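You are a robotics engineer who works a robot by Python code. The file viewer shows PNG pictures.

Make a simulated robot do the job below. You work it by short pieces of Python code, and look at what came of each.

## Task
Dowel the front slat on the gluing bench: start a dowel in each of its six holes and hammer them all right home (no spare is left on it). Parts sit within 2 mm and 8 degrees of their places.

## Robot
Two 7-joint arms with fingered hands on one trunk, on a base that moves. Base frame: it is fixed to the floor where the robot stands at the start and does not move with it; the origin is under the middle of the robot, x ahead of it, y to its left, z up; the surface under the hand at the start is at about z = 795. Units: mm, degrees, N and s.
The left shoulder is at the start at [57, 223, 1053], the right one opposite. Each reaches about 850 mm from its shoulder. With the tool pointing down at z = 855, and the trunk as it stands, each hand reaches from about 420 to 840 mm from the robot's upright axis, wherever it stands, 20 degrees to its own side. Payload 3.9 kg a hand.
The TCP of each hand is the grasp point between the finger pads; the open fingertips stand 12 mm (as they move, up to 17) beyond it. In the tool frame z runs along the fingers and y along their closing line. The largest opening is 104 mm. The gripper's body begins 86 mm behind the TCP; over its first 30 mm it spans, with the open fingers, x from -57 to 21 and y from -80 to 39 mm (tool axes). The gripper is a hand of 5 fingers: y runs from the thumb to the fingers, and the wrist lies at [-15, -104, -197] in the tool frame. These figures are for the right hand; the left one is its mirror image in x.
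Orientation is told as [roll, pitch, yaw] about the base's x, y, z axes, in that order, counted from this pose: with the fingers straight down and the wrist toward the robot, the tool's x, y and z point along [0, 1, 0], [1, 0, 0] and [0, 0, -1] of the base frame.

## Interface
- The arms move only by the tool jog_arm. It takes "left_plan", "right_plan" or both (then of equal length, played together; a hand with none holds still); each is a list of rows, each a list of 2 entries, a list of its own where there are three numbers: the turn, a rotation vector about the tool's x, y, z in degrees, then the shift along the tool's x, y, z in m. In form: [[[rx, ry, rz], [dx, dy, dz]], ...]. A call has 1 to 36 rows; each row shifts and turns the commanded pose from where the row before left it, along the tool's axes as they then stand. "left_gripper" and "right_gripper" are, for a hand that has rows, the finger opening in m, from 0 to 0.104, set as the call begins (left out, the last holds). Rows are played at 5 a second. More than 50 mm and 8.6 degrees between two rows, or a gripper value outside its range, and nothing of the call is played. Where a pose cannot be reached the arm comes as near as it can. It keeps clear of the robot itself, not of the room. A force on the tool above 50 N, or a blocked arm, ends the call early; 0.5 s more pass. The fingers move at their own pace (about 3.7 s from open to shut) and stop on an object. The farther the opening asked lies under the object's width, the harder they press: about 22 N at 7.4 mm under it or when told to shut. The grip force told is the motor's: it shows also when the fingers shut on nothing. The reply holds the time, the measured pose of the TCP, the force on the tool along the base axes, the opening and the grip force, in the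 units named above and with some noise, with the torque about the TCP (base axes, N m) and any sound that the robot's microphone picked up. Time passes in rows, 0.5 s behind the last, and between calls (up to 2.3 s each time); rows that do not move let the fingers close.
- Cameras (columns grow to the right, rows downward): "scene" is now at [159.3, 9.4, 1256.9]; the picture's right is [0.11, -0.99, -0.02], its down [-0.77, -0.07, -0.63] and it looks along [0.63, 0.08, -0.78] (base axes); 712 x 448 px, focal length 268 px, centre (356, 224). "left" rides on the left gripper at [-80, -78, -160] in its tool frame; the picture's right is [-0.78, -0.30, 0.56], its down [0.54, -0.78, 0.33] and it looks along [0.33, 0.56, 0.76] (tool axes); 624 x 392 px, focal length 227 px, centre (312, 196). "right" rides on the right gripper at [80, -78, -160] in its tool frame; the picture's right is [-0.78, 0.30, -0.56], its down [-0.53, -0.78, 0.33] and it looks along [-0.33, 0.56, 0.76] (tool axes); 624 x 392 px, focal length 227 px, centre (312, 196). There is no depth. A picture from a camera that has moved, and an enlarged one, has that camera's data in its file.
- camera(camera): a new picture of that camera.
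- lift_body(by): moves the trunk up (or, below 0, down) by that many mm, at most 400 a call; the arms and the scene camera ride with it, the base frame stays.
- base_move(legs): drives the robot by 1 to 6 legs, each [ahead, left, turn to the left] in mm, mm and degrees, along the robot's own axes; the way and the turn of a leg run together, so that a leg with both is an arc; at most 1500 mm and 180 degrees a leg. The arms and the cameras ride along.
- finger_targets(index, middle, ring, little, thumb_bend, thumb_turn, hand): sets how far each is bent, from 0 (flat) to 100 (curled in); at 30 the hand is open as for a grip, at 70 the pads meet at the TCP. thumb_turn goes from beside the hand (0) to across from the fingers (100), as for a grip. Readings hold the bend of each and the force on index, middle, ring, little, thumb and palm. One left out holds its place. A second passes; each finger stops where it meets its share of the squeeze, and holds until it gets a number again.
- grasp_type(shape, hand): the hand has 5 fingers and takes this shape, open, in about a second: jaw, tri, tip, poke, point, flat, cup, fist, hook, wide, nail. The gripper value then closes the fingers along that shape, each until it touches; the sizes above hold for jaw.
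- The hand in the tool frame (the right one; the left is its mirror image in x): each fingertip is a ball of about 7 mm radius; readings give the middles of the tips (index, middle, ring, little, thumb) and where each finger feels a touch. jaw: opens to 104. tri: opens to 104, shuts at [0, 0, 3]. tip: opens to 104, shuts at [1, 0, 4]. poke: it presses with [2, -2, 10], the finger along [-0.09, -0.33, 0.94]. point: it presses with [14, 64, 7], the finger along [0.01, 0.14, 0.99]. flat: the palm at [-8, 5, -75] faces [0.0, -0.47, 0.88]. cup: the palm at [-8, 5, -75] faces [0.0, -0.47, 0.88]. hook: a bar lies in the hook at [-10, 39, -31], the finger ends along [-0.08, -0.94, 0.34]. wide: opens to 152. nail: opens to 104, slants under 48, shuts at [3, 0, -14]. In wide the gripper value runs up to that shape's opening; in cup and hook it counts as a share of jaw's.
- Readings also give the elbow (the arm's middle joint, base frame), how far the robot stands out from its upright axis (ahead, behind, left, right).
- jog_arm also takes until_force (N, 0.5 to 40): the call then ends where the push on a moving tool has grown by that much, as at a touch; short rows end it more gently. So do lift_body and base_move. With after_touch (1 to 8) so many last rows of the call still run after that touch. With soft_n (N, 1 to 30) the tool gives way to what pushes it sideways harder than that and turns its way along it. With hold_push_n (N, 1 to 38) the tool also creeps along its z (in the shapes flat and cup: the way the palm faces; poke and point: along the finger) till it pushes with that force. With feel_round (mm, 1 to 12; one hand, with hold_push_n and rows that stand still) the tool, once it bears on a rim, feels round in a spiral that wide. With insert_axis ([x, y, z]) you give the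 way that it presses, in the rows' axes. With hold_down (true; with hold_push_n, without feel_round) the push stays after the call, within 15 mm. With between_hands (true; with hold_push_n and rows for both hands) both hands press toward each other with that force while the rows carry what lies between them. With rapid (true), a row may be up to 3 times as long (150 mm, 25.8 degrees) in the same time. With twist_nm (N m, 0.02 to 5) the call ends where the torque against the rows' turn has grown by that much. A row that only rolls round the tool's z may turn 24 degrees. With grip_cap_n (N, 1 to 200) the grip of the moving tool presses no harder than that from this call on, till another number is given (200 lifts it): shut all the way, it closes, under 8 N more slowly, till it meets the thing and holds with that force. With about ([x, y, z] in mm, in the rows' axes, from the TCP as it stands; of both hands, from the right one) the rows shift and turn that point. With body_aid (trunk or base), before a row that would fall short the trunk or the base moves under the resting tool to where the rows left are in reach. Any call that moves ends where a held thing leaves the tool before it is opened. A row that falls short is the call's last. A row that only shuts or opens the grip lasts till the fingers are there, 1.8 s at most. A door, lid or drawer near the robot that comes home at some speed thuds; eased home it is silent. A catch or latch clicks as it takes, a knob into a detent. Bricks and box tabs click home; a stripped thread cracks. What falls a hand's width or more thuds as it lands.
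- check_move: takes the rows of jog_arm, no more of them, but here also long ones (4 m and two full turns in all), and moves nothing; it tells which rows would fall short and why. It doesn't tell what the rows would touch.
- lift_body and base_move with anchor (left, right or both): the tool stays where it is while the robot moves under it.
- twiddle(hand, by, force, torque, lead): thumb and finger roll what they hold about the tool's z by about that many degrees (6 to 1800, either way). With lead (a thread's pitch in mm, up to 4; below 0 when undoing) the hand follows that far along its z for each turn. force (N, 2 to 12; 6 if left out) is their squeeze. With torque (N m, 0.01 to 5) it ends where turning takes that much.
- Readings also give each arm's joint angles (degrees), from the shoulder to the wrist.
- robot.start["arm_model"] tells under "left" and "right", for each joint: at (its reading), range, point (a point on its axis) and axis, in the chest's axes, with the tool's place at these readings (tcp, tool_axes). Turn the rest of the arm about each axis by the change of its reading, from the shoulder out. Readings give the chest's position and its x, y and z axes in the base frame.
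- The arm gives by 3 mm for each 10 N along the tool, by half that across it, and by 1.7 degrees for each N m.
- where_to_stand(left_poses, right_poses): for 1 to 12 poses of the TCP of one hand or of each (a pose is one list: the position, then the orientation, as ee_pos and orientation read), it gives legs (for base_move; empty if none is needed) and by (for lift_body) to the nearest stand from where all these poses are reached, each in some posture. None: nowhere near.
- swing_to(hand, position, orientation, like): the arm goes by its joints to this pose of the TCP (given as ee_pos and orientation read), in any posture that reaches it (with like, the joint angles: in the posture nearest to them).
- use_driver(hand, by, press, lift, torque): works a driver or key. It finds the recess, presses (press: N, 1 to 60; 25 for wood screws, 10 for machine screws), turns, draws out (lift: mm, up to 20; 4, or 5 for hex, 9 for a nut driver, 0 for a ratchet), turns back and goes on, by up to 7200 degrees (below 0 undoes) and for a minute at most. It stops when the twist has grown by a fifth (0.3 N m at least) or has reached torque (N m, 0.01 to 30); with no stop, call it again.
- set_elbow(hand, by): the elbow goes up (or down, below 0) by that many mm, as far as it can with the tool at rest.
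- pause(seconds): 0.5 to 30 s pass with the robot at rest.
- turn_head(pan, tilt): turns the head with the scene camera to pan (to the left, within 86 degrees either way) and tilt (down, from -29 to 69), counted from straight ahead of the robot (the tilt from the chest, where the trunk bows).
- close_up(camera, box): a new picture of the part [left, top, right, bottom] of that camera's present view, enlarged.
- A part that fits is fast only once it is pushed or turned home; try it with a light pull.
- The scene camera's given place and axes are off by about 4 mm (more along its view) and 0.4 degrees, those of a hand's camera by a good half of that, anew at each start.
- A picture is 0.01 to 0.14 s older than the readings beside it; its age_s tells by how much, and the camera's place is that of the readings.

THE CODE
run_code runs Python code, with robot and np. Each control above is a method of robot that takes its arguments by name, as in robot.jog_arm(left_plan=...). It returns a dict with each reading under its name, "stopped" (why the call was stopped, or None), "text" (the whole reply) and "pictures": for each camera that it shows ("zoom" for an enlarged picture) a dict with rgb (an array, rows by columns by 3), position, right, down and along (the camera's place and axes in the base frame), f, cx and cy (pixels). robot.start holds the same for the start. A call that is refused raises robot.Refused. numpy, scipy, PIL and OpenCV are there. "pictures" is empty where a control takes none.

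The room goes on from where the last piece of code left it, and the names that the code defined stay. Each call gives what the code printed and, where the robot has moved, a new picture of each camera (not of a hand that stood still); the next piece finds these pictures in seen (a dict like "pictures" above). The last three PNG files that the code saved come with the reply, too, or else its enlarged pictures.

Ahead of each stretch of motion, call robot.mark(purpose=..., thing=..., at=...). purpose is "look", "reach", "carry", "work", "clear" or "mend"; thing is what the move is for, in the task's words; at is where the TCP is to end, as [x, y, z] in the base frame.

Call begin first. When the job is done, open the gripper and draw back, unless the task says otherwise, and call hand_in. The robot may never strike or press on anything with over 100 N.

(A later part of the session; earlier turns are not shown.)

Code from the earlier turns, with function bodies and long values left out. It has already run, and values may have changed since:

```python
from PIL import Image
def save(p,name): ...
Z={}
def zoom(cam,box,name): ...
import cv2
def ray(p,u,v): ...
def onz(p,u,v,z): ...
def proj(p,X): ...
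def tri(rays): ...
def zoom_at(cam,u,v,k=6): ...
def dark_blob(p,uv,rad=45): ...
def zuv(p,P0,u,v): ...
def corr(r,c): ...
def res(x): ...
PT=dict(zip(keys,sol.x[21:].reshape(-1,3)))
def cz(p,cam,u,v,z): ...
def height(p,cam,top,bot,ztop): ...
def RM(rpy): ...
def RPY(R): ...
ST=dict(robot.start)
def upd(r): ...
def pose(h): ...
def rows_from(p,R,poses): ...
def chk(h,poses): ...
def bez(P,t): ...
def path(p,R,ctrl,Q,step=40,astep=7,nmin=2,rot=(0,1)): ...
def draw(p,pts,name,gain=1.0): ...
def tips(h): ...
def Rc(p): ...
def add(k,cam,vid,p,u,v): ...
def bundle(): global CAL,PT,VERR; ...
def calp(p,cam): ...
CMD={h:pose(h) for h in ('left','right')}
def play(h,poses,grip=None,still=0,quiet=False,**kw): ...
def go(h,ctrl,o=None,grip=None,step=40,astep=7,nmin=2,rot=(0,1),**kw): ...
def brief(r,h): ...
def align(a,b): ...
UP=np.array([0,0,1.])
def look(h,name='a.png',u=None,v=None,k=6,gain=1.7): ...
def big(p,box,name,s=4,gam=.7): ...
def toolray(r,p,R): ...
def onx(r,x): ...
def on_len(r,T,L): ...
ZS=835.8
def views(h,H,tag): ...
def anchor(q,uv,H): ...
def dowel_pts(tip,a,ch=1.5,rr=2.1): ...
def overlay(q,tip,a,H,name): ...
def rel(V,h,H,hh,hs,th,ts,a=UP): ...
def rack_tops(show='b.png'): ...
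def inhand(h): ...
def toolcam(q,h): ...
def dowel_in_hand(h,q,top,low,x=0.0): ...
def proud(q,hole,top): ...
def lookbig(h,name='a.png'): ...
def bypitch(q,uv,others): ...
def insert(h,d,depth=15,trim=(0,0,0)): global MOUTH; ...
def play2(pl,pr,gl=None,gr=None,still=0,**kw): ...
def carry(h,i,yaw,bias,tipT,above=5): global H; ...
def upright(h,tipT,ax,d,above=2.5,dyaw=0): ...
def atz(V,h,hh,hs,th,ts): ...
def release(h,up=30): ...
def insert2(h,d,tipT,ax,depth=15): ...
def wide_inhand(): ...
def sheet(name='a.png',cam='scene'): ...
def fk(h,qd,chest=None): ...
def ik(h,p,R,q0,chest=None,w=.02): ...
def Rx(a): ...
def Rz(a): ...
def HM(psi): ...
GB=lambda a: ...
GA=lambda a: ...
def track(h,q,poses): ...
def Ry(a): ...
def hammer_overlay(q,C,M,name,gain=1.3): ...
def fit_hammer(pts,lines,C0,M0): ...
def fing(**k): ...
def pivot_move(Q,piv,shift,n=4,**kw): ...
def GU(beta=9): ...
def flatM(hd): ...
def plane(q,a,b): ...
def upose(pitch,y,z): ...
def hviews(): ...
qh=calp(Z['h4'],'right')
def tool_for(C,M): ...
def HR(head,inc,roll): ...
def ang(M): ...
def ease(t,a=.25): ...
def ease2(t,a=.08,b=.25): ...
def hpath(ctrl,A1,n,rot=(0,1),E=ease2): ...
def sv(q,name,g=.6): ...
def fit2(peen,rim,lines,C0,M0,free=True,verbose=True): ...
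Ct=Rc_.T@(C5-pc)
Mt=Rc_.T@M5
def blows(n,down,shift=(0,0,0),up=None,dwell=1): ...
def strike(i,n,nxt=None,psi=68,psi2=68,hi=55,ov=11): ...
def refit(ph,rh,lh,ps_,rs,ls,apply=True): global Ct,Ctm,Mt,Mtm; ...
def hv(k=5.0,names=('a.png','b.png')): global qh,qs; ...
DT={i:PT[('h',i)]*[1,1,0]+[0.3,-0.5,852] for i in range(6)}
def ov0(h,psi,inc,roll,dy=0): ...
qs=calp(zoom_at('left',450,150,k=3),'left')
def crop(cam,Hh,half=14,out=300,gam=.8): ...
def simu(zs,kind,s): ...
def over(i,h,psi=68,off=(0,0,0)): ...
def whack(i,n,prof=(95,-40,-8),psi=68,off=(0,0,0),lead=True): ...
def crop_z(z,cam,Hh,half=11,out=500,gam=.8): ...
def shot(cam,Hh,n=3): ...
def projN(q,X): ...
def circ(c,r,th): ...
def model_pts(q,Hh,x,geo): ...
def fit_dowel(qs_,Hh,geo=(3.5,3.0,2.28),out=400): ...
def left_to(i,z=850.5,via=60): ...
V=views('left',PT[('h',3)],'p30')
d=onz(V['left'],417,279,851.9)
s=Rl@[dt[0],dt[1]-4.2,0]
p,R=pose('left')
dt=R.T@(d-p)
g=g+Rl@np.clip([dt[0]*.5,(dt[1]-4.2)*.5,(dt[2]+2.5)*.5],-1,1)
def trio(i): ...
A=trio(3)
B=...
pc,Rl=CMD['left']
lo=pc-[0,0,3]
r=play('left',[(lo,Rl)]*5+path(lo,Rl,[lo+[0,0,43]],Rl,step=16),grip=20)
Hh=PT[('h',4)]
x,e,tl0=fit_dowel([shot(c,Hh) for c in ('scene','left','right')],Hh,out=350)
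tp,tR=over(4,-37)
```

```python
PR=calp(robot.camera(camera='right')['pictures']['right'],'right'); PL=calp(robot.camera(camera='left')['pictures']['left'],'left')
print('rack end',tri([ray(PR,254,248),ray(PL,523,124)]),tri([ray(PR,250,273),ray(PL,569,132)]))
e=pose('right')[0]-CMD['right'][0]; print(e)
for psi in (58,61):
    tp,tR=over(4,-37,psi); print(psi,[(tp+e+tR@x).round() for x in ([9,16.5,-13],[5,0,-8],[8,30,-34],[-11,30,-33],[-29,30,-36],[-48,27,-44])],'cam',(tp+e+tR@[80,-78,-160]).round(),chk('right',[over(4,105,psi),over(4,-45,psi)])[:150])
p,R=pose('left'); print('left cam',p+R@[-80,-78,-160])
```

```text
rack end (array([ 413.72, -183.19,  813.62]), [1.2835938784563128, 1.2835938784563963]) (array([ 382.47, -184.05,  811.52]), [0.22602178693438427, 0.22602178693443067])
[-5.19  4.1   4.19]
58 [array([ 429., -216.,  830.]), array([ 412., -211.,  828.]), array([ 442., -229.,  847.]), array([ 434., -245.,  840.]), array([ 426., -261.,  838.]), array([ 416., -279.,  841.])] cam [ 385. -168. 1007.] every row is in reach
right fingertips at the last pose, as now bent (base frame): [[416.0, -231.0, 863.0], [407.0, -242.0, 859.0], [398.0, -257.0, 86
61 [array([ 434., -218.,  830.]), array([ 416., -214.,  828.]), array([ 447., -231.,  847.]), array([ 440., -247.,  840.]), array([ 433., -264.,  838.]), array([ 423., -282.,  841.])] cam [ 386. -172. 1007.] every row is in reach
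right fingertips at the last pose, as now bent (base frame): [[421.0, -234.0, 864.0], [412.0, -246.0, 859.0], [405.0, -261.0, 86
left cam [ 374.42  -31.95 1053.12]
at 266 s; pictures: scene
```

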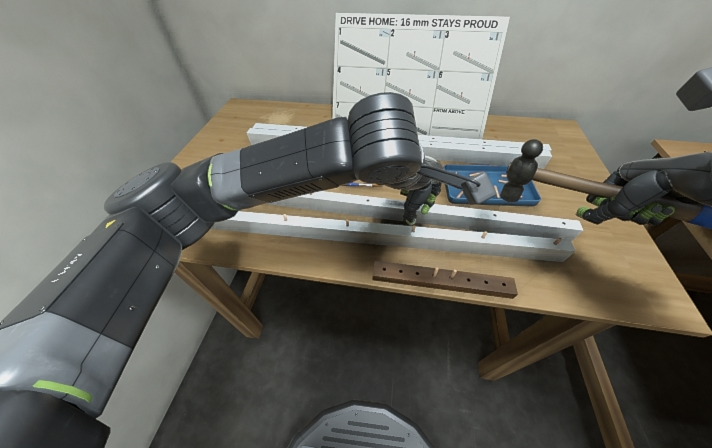

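```python
rw=whack(4,1,prof=(104,-44,-28),psi=61,off=(0,-1,0)); print([l for l in rw['text'].split('\n') if 'sound' in l.lower() or 'heard' in l.lower()],{k:v.get('age_s') for k,v in rw['pictures'].items()})
hv(k=4)
x,e,tl=fit_dowel([shot(c,Hh) for c in ('scene','left','right')],Hh,out=350); print(x,e[:6])
Image.fromarray(np.vstack([np.hstack(tl0),np.hstack(tl)])).save('c.png')
```

```text
t 267.9 stopped None pos [411.2, -217.0, 954.7] ori [16.5, 10.8, -20.6] F [1.3, 0.2, -4.0] M [-0.21, 0.25, 0.02] w 34.8 gf 11.1 ff [9.7, 0.3, 0.4, 5.4, 0.0, 5.9]
    right_touch : [[11.2, 19.1, -51.1], [-10.0, -0.4, -58.9], [-25.1, -3.9, -62.8], [-39.6, -5.8, -65.0], None]
   err [-7.8   4.19 -0.71]
[99.0, 100.0, 100.0, 100.0, 87.0, 92.0] [114.6, 77.3, -82.5, 131.3, -95.3, 84.4, -97.9]
[] {}
[-0.26  0.34 15.76] [-0.21  0.65 -1.31 -0.67  0.11  1.57]
at 268 s; pictures: scene, right, a.png, b.png, c.png
```

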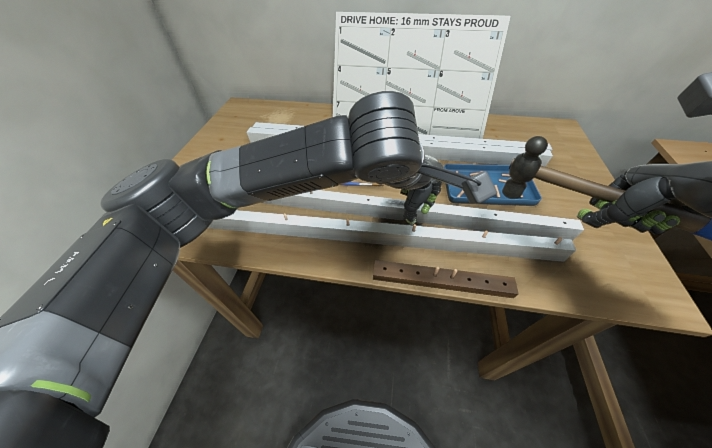

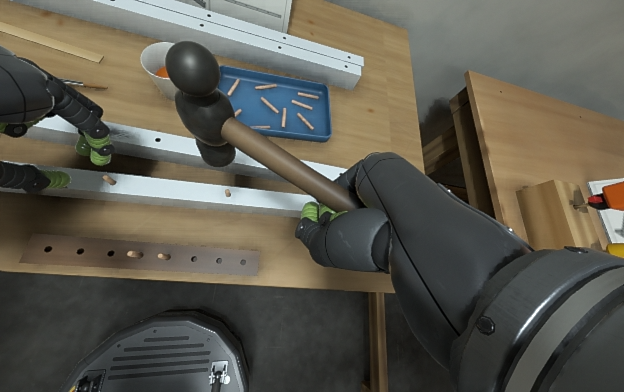

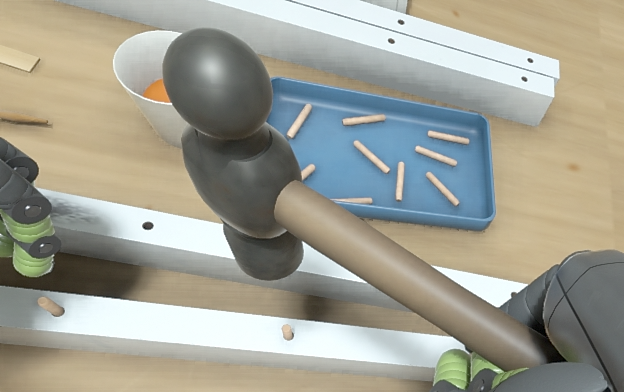

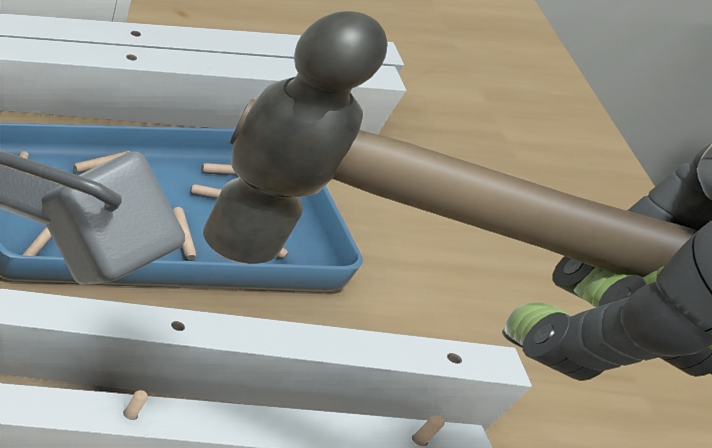

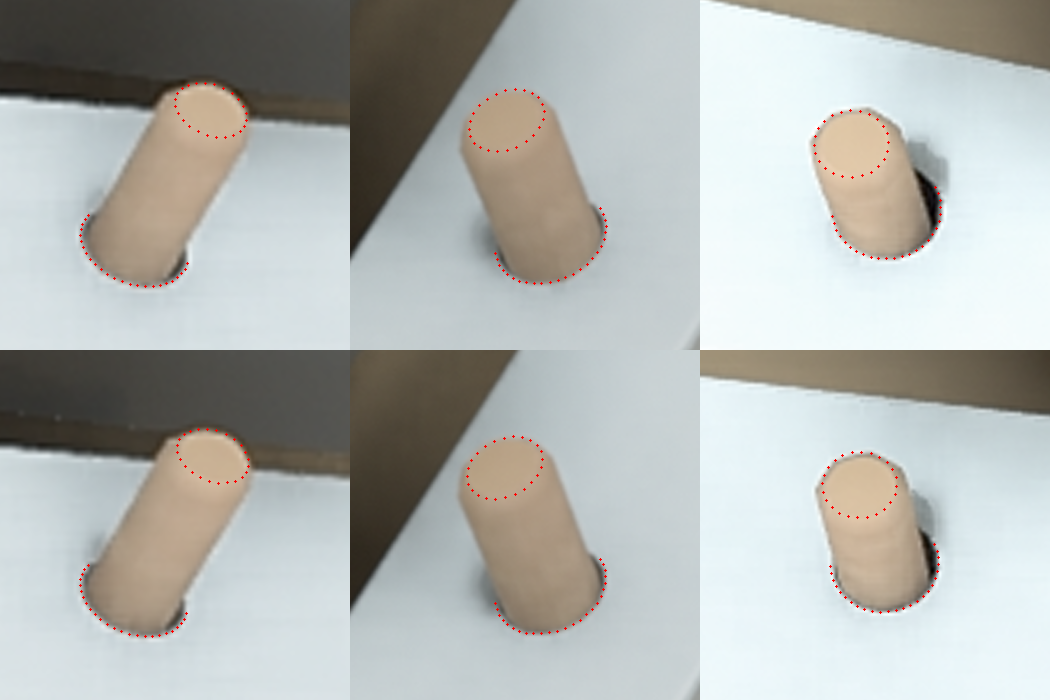

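```python
print({k:(v.get('age_s'),list(v.keys())) for k,v in seen.items()})
pics=[seen['right']]+[robot.camera(camera='right')['pictures']['right'] for _ in range(4)]
for q in pics:
    g0=cv2.cvtColor(pics[-1]['rgb'],cv2.COLOR_RGB2GRAY).astype(np.float32)[225:290,15:130]; g1=cv2.cvtColor(q['rgb'],cv2.COLOR_RGB2GRAY).astype(np.float32)[225:290,15:130]
    print(q.get('age_s'),cv2.phaseCorrelate(g0,g1)[0])
print(qh.get('age_s'),qs.get('age_s'))
```

```text
{'scene': (0.043, ['position', 'right', 'down', 'along', 'f', 'cx', 'cy', 'age_s', 'rgb']), 'right': (0.023, ['position', 'right', 'down', 'along', 'f', 'cx', 'cy', 'age_s', 'rgb']), 'left': (0.032, ['position', 'right', 'down', 'along', 'f', 'cx', 'cy', 'age_s', 'rgb'])}
0.023 (-0.005674231704027477, -0.008803248424442245)
0.023 (0.031970070225696645, -0.010661207156836383)
0.023 (0.010031134075063619, -0.03338544450621583)
0.023 (0.03343700546376738, -0.005729109197702087)
0.023 (0.0, 0.0)
0.023 0.043
at 268 s; pictures: none, as the robot has not moved
```

```python
Hh=PT[('h',0)]
A=[crop_z(Z['v%d'%i+'scene'],'scene',Hh+[0,0,8],half=24,out=230) for i in range(6)]; B=[crop_z(Z['v%d'%i+'left'],'left',Hh+[0,0,8],half=22,out=230) for i in range(6)]
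Image.fromarray(np.vstack([np.hstack(A),np.hstack(B)])).save('a.png')
print([np.round(Z['v%d'%i+'left']['position'],1) for i in range(6)])
import os; print(sorted(os.listdir('.'))[-30:], len(os.listdir('.')))
```

```text
[array([ 377.5,  334.5, 1036.4]), array([ 379. ,  334. , 1028.1]), array([ 379. ,  335.7, 1020.1]), array([ 380.7,  333.3, 1015.1]), array([ 379.4,  335.4, 1010.8]), array([ 378.2,  334.4, 1049. ])]
['.link', '.mark', '.new', '.shown', 'a.png', 'b.png', 'before.png', 'c.png', 'd.png', 'now.json', 'pics', 'printed.txt', 's1.png', 's2.png', 's3.png'] 15
at 268 s; pictures: a.png
```

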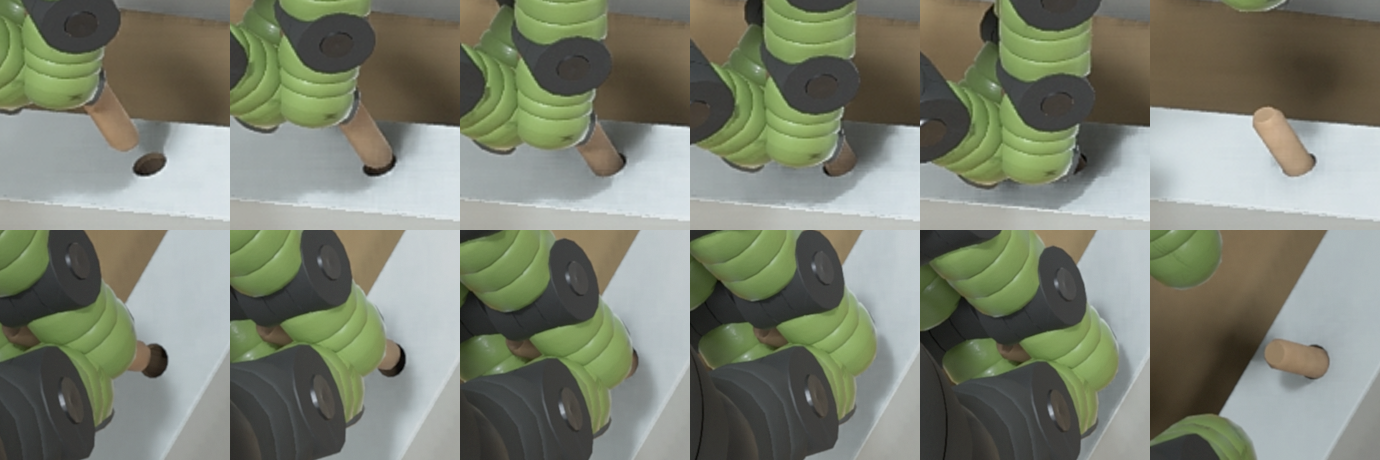

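```python
def overi(i,h,psi,inc,off=(0,0,0)):
    M=HR(psi,inc,90.5); return tool_for(DT[i]+[0,0,h]+np.array(off,float)-50*M[:,1],M)
def swing(i,n,prof=((122,-9),(-58,8),(-18,2.5)),psi=61,off=(0,0,0),lead=True):
    up,lo,mid=[overi(i,h,psi,inc,off) for h,inc in prof]; ps=[up,up] if lead else []
    for k in range(n): ps+=[lo,mid,up]+([up] if k<n-1 else [])
    rw=rows_from(*CMD['right'],ps); print('rows',[(round(float(np.linalg.norm(a)),1),round(float(np.linalg.norm(b))*1000)) for a,b in rw[:5]],'lo',lo[0])
    t=chk('right',[up,lo]); assert t.startswith('every'),t
    robot.mark(purpose='work',thing='dowel',at=[float(x) for x in over(i,0,psi,off)[0]])
    r=play('right',ps,rapid=True); print(r['right_bend'],r['right_joint angles']); return r
print([(k+str(s),simu([122,-58,-18,122],k,s)) for k,s in (('2',.135),('1',.1),('2',.1),('2',.07),('g',.04))])
Hh=PT[('h',4)]
def strip(Hh,cams=('left','right')): return np.vstack([crop(c,Hh+[0,0,0],half=9,out=380,gam=.7)['rgb'] for c in cams])
HIST=[strip(Hh)]
rw=swing(4,1,off=(1,-1,0))
HIST.append(strip(Hh)); hv(k=4); Image.fromarray(np.hstack(HIST)).save('c.png')
```

```text
[('20.135', (0.27, 13)), ('10.1', (0.49, 24)), ('20.1', (0.44, 24)), ('20.07', (0.67, 33)), ('g0.04', (0.86, 43))]
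rows [(11.5, 4), (0.0, 0), (17.0, 150), (5.5, 30), (11.5, 119)] lo [ 420.2  -220.82  803.32]
t 269.4 stopped None pos [415.8, -215.1, 956.9] ori [27.9, 9.0, -17.9] F [-0.1, -0.3, -5.1] M [-0.22, 0.21, 0.01] w 34.4 gf 12.5 ff [10.6, 0.3, 0.0, 7.7, 0.0, 6.3]
    right_touch : [[11.0, 18.6, -50.9], [-10.2, -0.8, -58.9], None, [-35.2, -6.7, -66.6], None]
   err [-5.26  4.17  4.07]
[99.0, 100.0, 100.0, 100.0, 87.0, 91.0] [106.0, 85.2, -76.5, 132.7, -94.6, 71.3, -100.5]
at 269 s; pictures: scene, right, a.png, b.png, c.png
```

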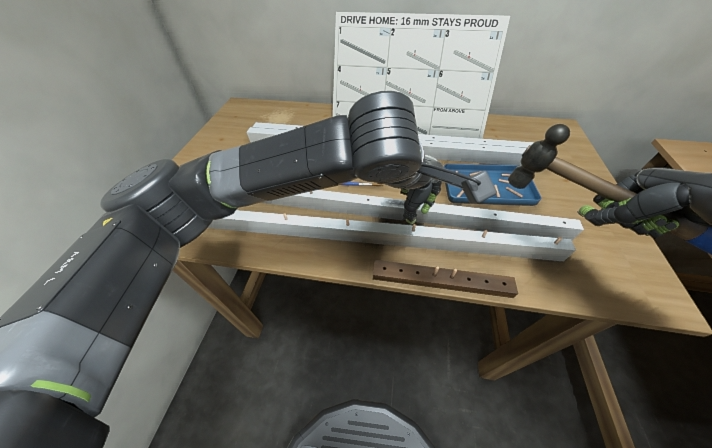

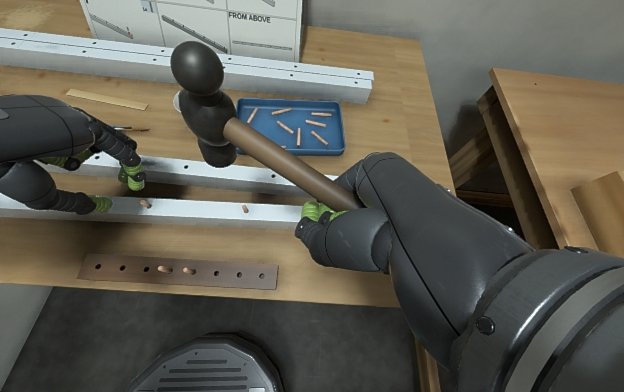

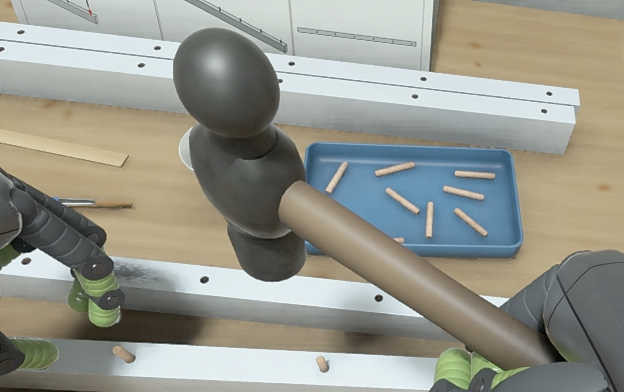

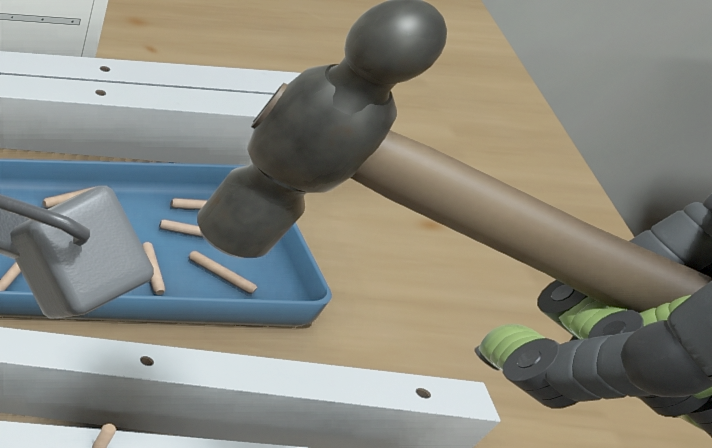

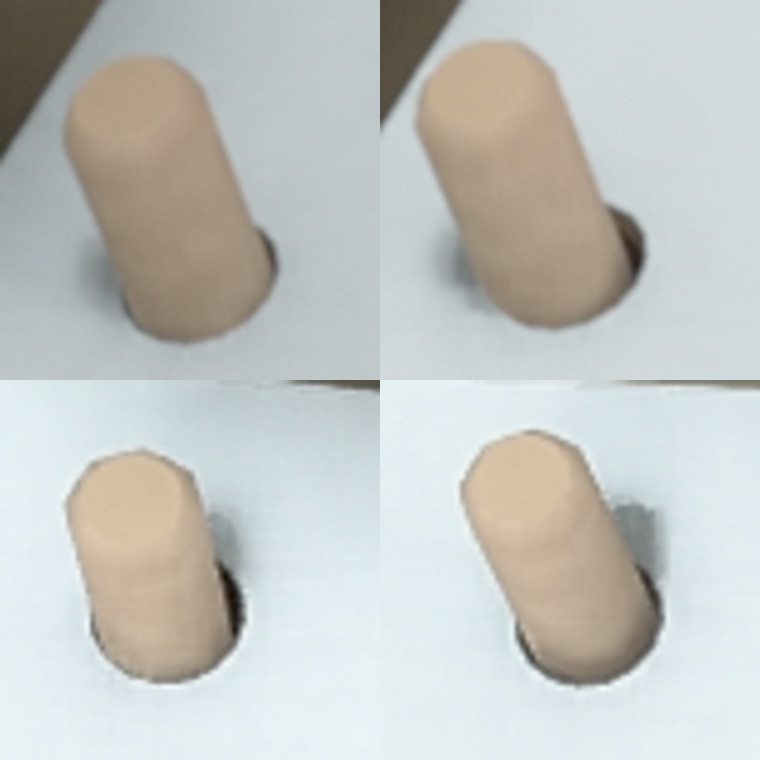

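```python
C,M=refit([(173,66),(212,28),(280,95),(242,138),(258,47),(192,115)],[(239,258),(253,276),(272,282),(293,276),(306,259)],[(306,208),(500,336)],[(344,48),(404,-1),(447,33),(388,83)],[(198,222),(212,246),(243,258),(262,254),(276,241)],[(385,160),(640,279)])
rw=swing(4,1,prof=((120,-9),(-58,8),(-18,2.5)),off=(0,0,0),lead=False)
HIST.append(strip(Hh)); hv(k=4); Image.fromarray(np.hstack(HIST)).save('c.png')
```

```text
C [ 480.33 -145.81 1021.7 ] ang [60.3  -8.28 90.1 ] face [ 483.98 -139.6   972.22] r [12.5 13.6] rms 0.89
rows [(16.3, 149), (5.5, 30), (11.5, 118)] lo [ 419.85 -218.96  803.42]
t 270.6 stopped None pos [411.3, -212.1, 955.7] ori [28.4, 8.4, -17.4] F [0.9, -0.2, -4.2] M [-0.18, 0.17, -0.02] w 34.9 gf 14.2 ff [6.9, 0.2, 1.1, 10.9, 0.0, 9.1]
    right_touch : [[10.9, 17.9, -50.9], None, [-26.3, -5.2, -61.4], [-36.6, -5.9, -67.5], None]
   err [-9.37  5.37  4.45]
[99.0, 100.0, 100.0, 100.0, 87.0, 91.0] [108.3, 86.1, -79.1, 133.9, -94.6, 70.0, -100.4]
at 271 s; pictures: scene, right, a.png, b.png, c.png
```

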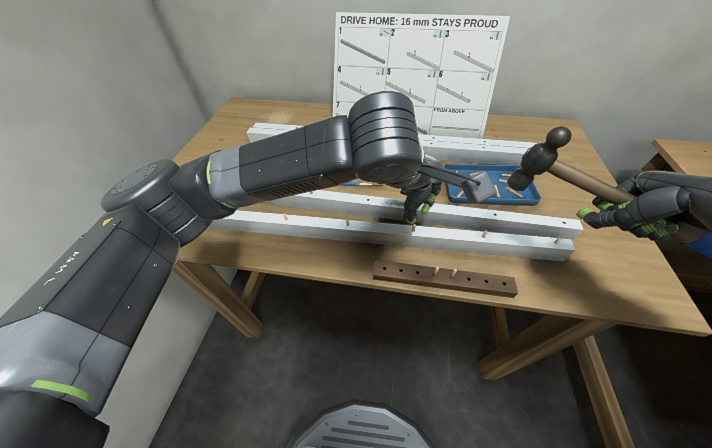

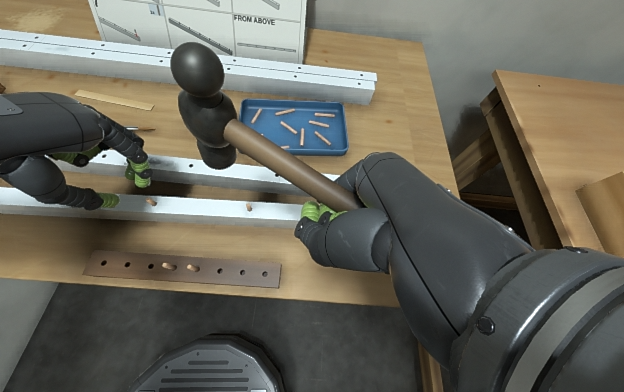

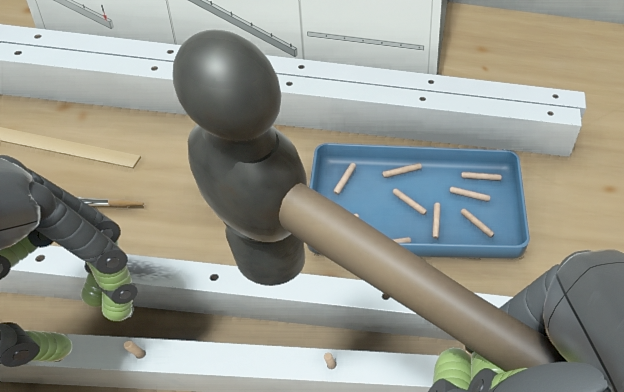

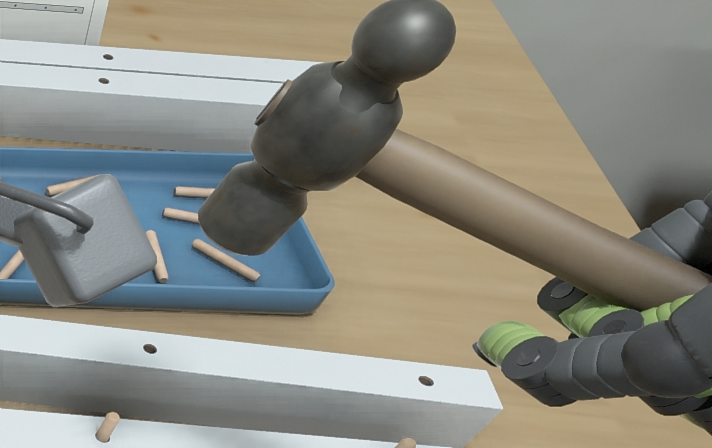

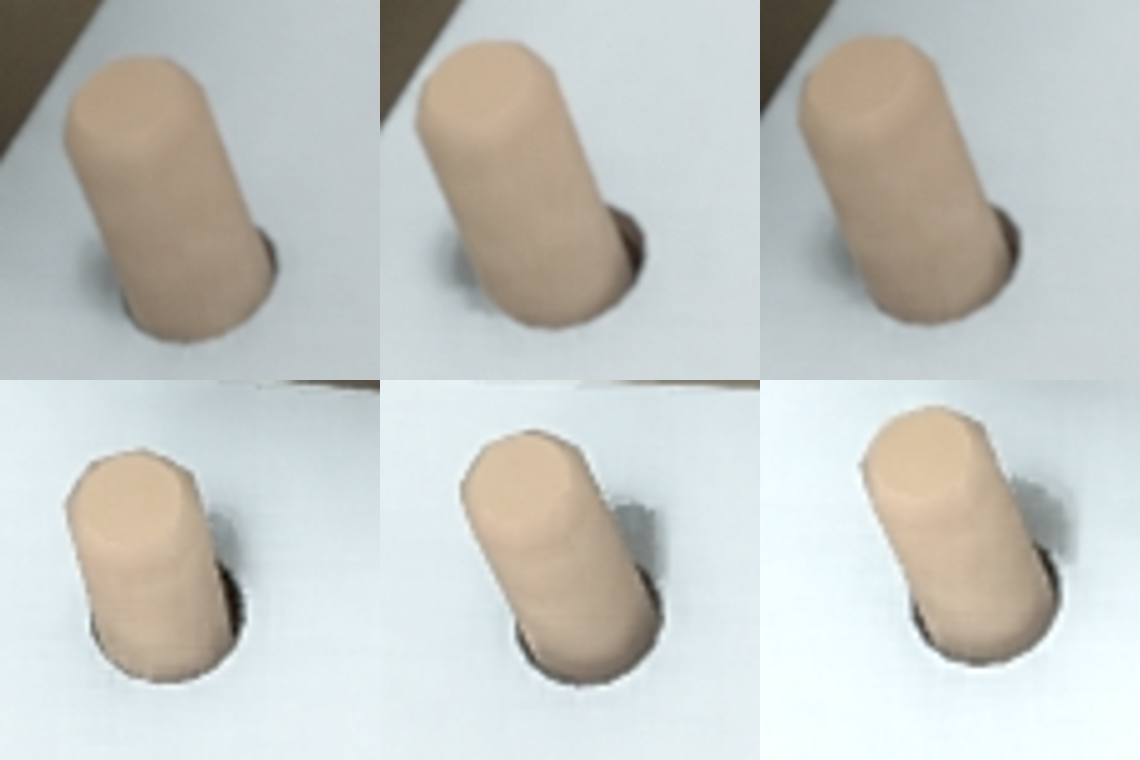

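```python
V=views('left',PT[('h',3)],'p31'); Hh=PT[('h',3)]
p,R=pose('left'); d=np.array([485.0,-5.5,851.9]); dt=R.T@(d-p); print(p,dt)
pc,Rl=CMD['left']; s=Rl@[dt[0],dt[1]-4.5,0]; dz=p[2]-848.8; g=pc+s-[0,0,dz]
robot.mark(purpose='mend',thing='dowel',at=[float(x) for x in p+s-[0,0,dz]])
r=go('left',[pc+s-[0,0,12],g],step=13)
p,R=pose('left'); print(R.T@(d-p))
V=views('left',PT[('h',3)],'p32')
```

```text
left hole expected [599.79 343.02]
scene hole expected [417.38 375.8 ]
[482.8  -2.7 892.9] [-1.47  3.3  41.  ]
t 272.0 stopped None pos [480.6, -1.9, 850.5] ori [0.2, 0.0, -29.9] F [0.0, -0.3, -0.4] M [-0.02, -0.03, -0.02] w 21.0 gf 0.1 ff [0.0, 0.1, 0.1, 0.0, 0.1, 0.0]
   err [-5.01  3.91  0.1 ]
[-0.92  5.61 -1.4 ]
left hole expected [658.75 365.05]
scene hole expected [421.51 380.01]
at 272 s; pictures: scene, left, a.png, b.png
```

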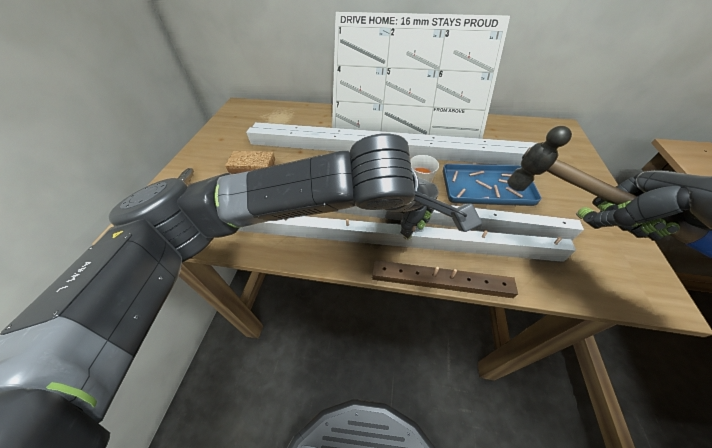

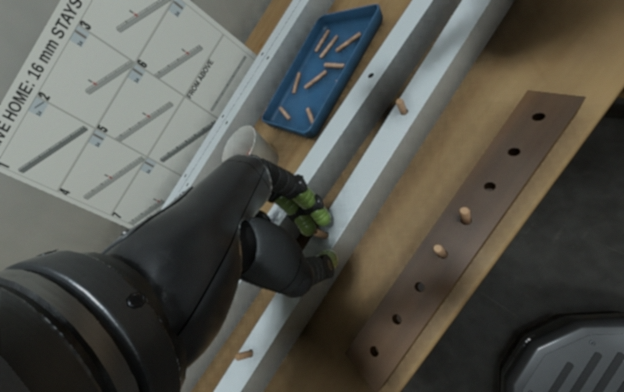

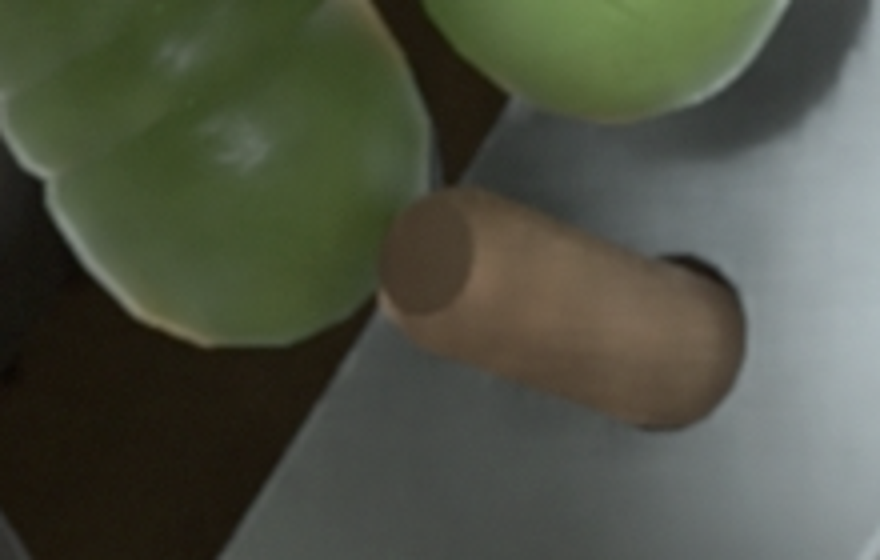

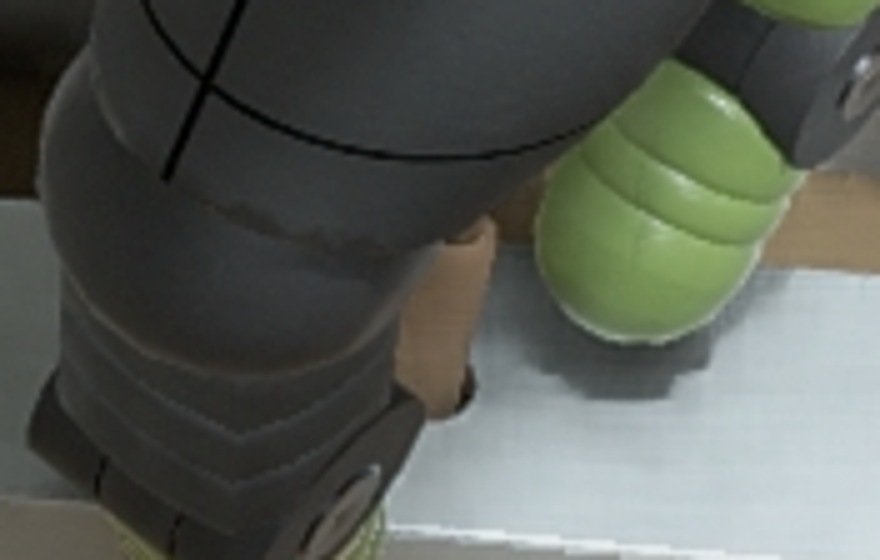

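```python
pc,Rl=CMD['left']; g=pc+Rl@[-0.3,0.5,1.4]
r=play('left',[(g,Rl)],grip=0,still=9,grip_cap_n=2); print(r['left_fingertips']); G3=g.copy(); Z3=pose('left')[0][2]
if r['left_finger forces'][4]>0.5:
    robot.mark(purpose='mend',thing='dowel',at=[float(x) for x in pose('left')[0]+[0,0,20]])
    r=go('left',[g+[0,0,20]],step=6); print(r['left_fingertips'])
def trio(i,dz=2,half=16): return [crop(c,PT[('h',i)]+[0,0,dz],half=half,out=380,gam=.7) for c in ('left','right','scene')]
TR=trio(3); Image.fromarray(np.hstack([q['rgb'] for q in TR])).save('a.png')
```

```text
t 274.1 stopped None pos [480.9, -4.1, 848.5] ori [0.1, 0.1, -30.0] F [0.8, -0.4, -0.2] M [-0.06, 0.01, 0.02] w 0.0 gf 2.2 ff [1.4, 1.8, 0.1, 0.1, 0.0, 0.0]
    left_mean force : [0.57, 0.09, 0.01]
    left_touch : [[-3.5, 3.4, 1.8], [4.4, 3.3, 1.9], None, None, None]
   err [-5.    2.22 -0.5 ]
[[-8.2, 2.6, 3.9], [9.6, 2.3, 2.9], [25.7, -7.1, -58.7], [36.3, -8.3, -64.7], [-1.0, -6.8, 3.4]]
at 274 s; pictures: scene, left, a.png
```

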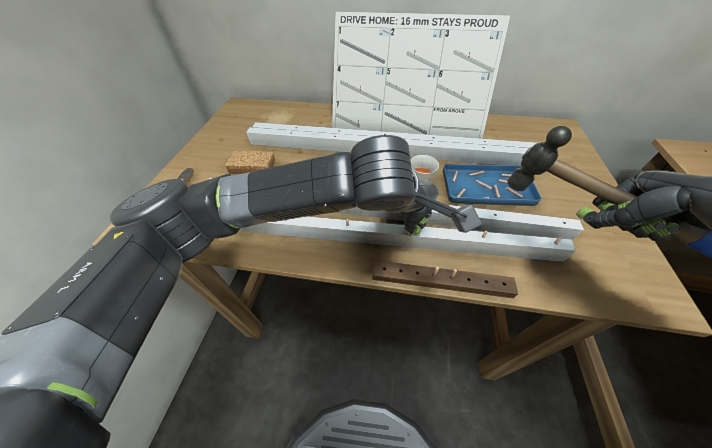

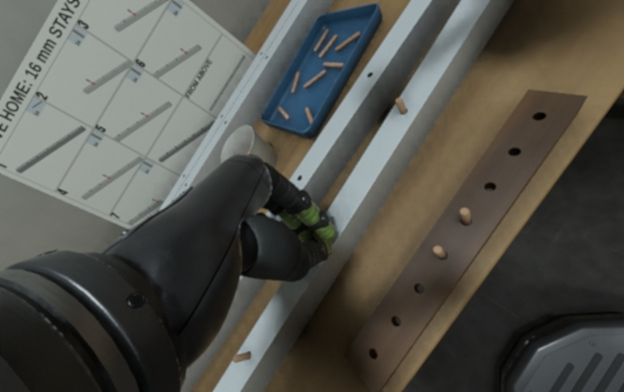

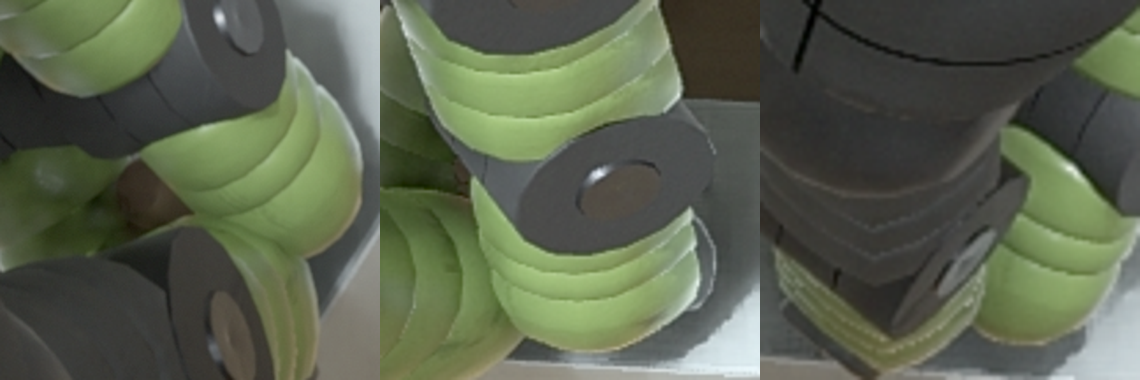

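```python
pc,Rl=CMD['left']; e=pose('left')[0]-pc
fd=np.array([0.09,-0.33,0.94]); fd/=np.linalg.norm(fd); RP=align(Rl@fd,-UP)@Rl
tipm=np.array([484.8,-5.6,852+7+22]); gp=tipm-RP@[-2.6,0.3,3.4]-e
t=chk('left',[(gp+e,RP),(gp+e-[0,0,35],RP)]); print(t[:100]); assert t.startswith('every')
robot.mark(purpose='clear',thing='dowel',at=[float(x) for x in gp+e])
r=play('left',[(pc,Rl)]*4+path(pc,Rl,[pc+[0,0,30],gp],RP,step=14,rot=(.35,1)),grip=20)
robot.mark(purpose='reach',thing='dowel',at=[float(x) for x in gp+e-[0,0,22]])
r=upd(robot.grasp_type(shape='poke',hand='left')); brief(r,'left'); print(r['left_fingertips'],r['left_bend'])
p,R=pose('left'); print([(p+R@x).round(1) for x in r['left_fingertips']])
TR=trio(3,dz=18,half=28); Image.fromarray(np.hstack([q['rgb'] for q in TR])).save('a.png')
```

```text
every row is in reach
left fingertips at the last pose, as now bent (base frame): [[484.0, -12.0, 84
t 277.2 stopped None pos [485.8, -2.7, 883.9] ori [-5.3, -19.5, -29.0] F [-0.5, -0.1, -0.8] M [0.03, 0.03, 0.03] w 23.0 gf 0.0 ff [0.0, 0.1, 0.0, 0.0, 0.0, 0.0]
   err [-4.26  1.93 -0.46]
t 278.8 stopped None pos [485.7, -2.7, 883.4] ori [-5.4, -19.4, -28.9] F [1.3, -0.2, 0.0] M [0.01, -0.02, 0.01] w 0.0 gf 0.1 ff [0.0, 0.1, 0.0, 0.0, 0.1, 0.0]
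[[-1.1, 4.9, 3.5], [8.9, -3.8, -44.4], [25.2, -6.8, -50.5], [38.6, -9.1, -54.3], [-11.4, 1.2, -39.1]] [68.0, 91.0, 92.0, 92.0, 100.0, 94.0]
[array([490. ,  -6.7, 881.8]), array([476.3,  17.4, 923. ]), array([480.6,  34.2, 926.3]), array([484.6,  47.7, 927.9]), array([471.4,  -3.5, 921.5])]
at 279 s; pictures: scene, left, a.png
```

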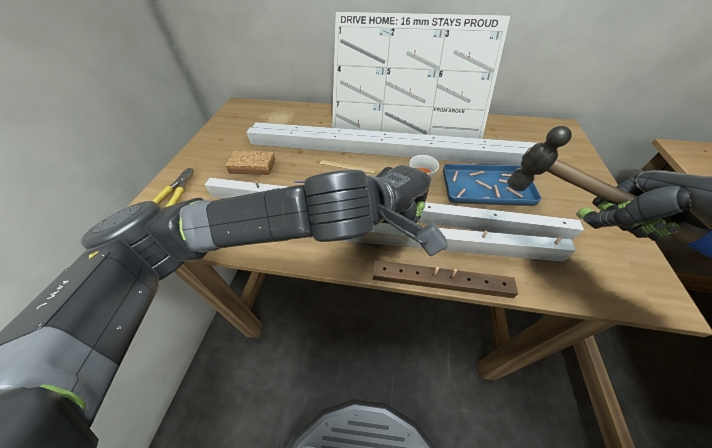

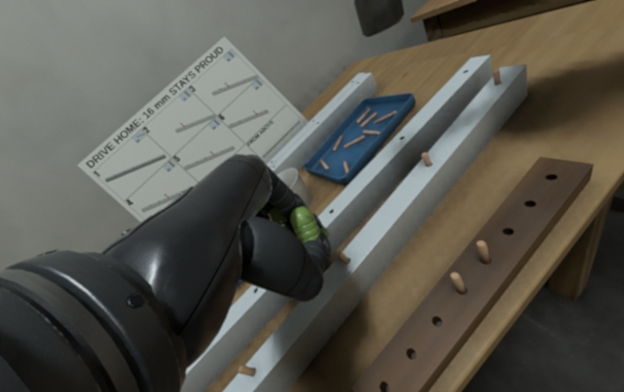

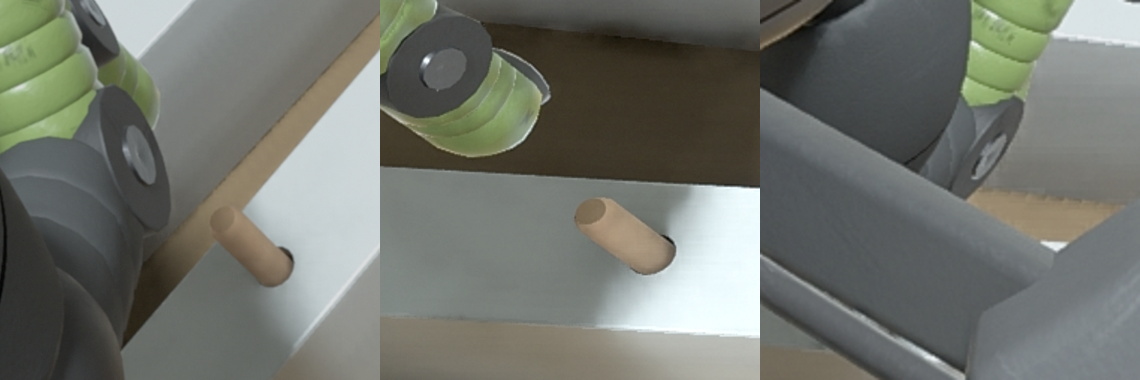

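```python
d=onz(TR[0],224,219,851.9); print(d,onz(TR[1],212,211,851.9))
p,R=pose('left'); tip=p+R@ST['left_fingertips'][0]; s=(d-tip)*[1,1,0]; pc,RP=CMD['left']
robot.mark(purpose='reach',thing='dowel',at=[float(x) for x in p+s-[0,0,23]])
r=play('left',path(pc,RP,[pc+s-[0,0,6],pc+s-[0,0,19]],RP,step=6)+[(pc+s-[0,0,z],RP) for z in (21,22.5,24,25.5,27)],until_force=3)
p,R=pose('left'); print(p+R@r['left_fingertips'][0])
TR=trio(3,dz=8,half=18); PRESS=[np.hstack([q['rgb'] for q in TR[:2]])]; Image.fromarray(PRESS[0]).save('a.png')
```

```text
[483.5   -6.13 851.9 ] [484.85  -4.08 851.9 ]
t 281.2 stopped None pos [477.4, -1.2, 857.1] ori [-5.4, -19.4, -28.9] F [0.0, -0.4, 0.4] M [0.0, 0.0, 0.0] w 0.0 gf 0.1 ff [0.0, 0.0, 0.0, 0.0, 0.0, 0.0]
   err [-6.11  2.84 -0.26]
[476.42  -4.76 854.35]
at 281 s; pictures: scene, left, a.png
```

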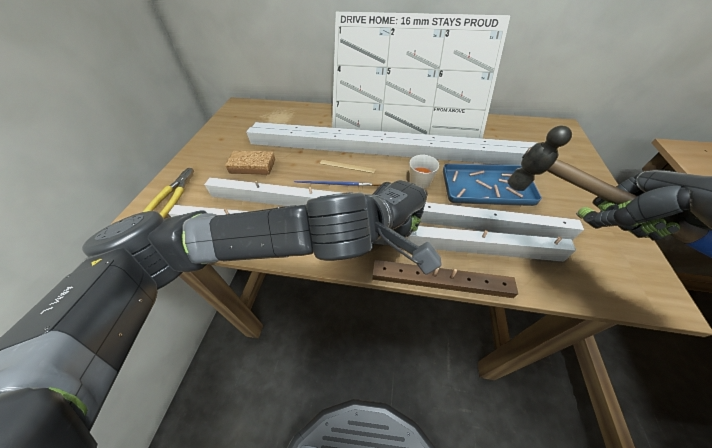

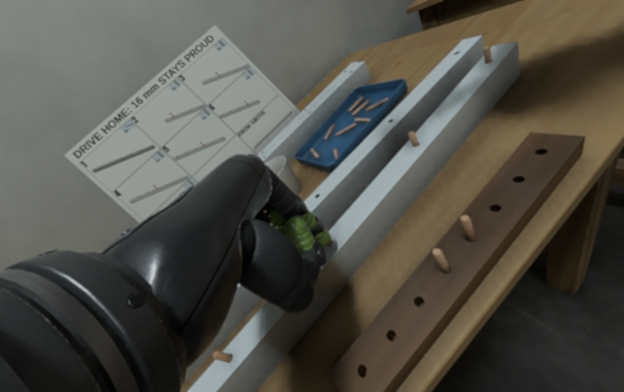

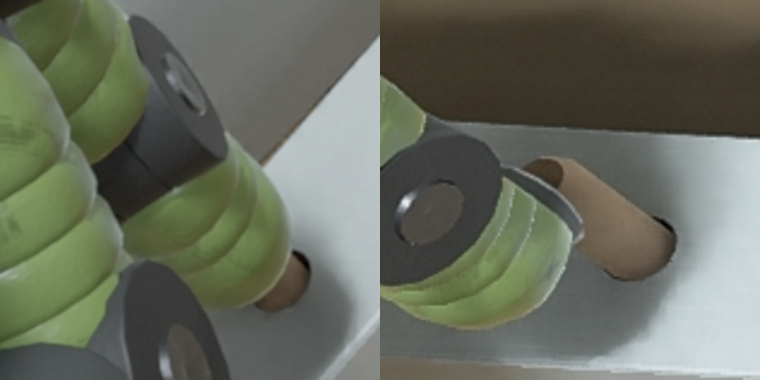

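```python
p,R=pose('left'); print(ST['left_fingertips'][0]); tip=p+R@ST['left_fingertips'][0]; s=(np.array([484.2,-5.5,0])-tip)*[1,1,0]; pc,RP=CMD['left']
robot.mark(purpose='mend',thing='dowel',at=[float(x) for x in p+s+[0,0,4]])
r=play('left',[(pc+[0,0,4],RP),(pc+s*.25+[0,0,8],RP),(pc+s*.75+[0,0,9],RP),(pc+s+[0,0,7.5],RP)])
p,R=pose('left'); tip=p+R@r['left_fingertips'][0]; print(tip); s=(np.array([484.2,-5.5,0])-tip)*[.6,.6,0]; pc,RP=CMD['left']
r=play('left',[(pc+s-[0,0,z],RP) for z in (1,2.2,3.4,4.6,5.8)],until_force=3)
p,R=pose('left'); print(p+R@r['left_fingertips'][0])
TR=trio(3,dz=8,half=18); PRESS=[np.hstack([q['rgb'] for q in TR[:2]])]; Image.fromarray(PRESS[0]).save('a.png')
```

```text
[-3.3, -0.1, 3.2]
t 282.5 stopped None pos [485.5, -4.6, 865.2] ori [-5.4, -19.4, -28.9] F [0.0, 0.2, 0.8] M [0.0, 0.01, -0.02] w 0.0 gf 0.1 ff [0.0, 0.0, 0.0, 0.0, 0.1, 0.0]
   err [-5.79  0.18  0.34]
[484.52  -8.16 862.45]
t 283.9 stopped None pos [485.3, -1.8, 859.5] ori [-5.3, -19.4, -29.0] F [-0.7, -0.6, 0.7] M [-0.01, -0.01, 0.01] w 0.0 gf 0.1 ff [0.7, 0.0, 0.1, 0.1, 0.0, 0.0]
    left_touch : [[-1.9, -0.5, 9.6], None, None, None, None]
   err [-5.8   1.39  0.44]
[485.22  -3.63 857.18]
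at 284 s; pictures: scene, left, a.png
```

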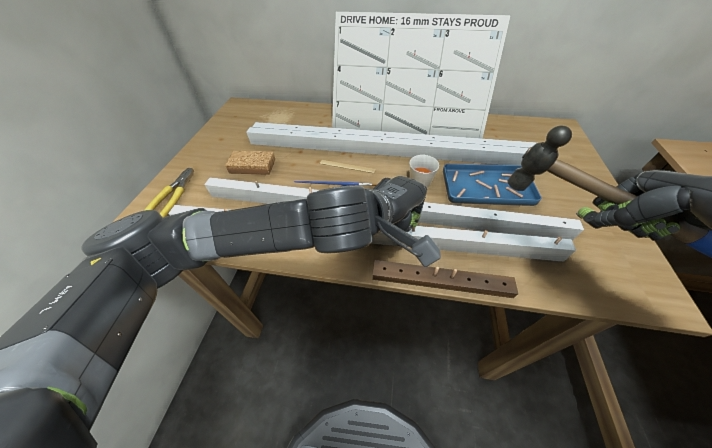

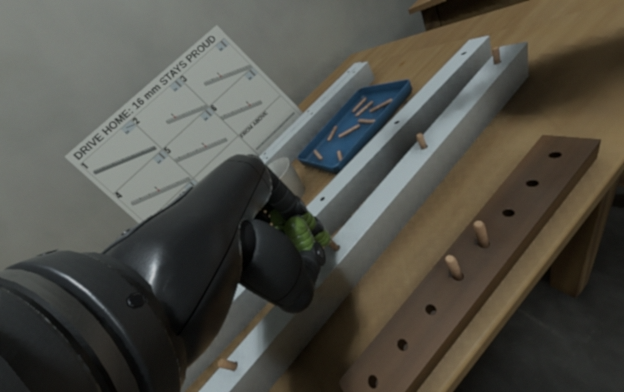

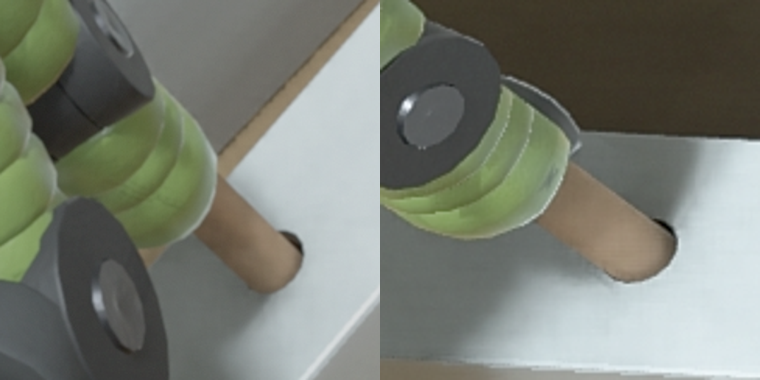

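```python
pc,RP=CMD['left']
robot.mark(purpose='work',thing='dowel',at=[float(x) for x in pose('left')[0]-[0,0,2]])
r=play('left',[(pc-[0,0,z],RP) for z in np.arange(1.3,14.5,1.3)],still=3,until_force=30)
p,R=pose('left'); print(p+R@r['left_fingertips'][0]); print([l for l in r['text'].split('\n') if not l.startswith(('left','right'))])
TR=trio(3,dz=8,half=18); PRESS.append(np.hstack([q['rgb'] for q in TR[:2]])); Image.fromarray(np.vstack(PRESS)).save('a.png')
```

```text
t 287.1 stopped None pos [485.2, -0.7, 844.4] ori [-5.4, -19.5, -28.9] F [-0.4, 2.2, 0.6] M [-0.05, 0.02, 0.0] w 0.0 gf 0.0 ff [2.5, 0.0, 0.1, 0.0, 0.0, 0.0]
    left_mean force : [-0.37, 2.8, 6.64]
    left_touch : [[-5.7, 2.8, 5.8], None, None, None, None]
   err [-5.9   2.49 -0.36]
[485.13  -2.53 842.08]
['time_s: 287.1', 'trunk travel left (down, up): [-176.0, 215.0]', 'robot x, y, heading: [0.1, 48.7, -0.1]', 'stands out: [525.0, 424.0, 420.0, 618.0]', 'chest position: [19.5, 48.1, 1056.8]', 'chest axes: [[0.986, -0.0002, -0.167], [0.0005, 1.0, 0.0012], [0.167, -0.0013, 0.986]]', 'head pan, tilt: [6.4, 41.4]']
at 288 s; pictures: scene, left, a.png
```

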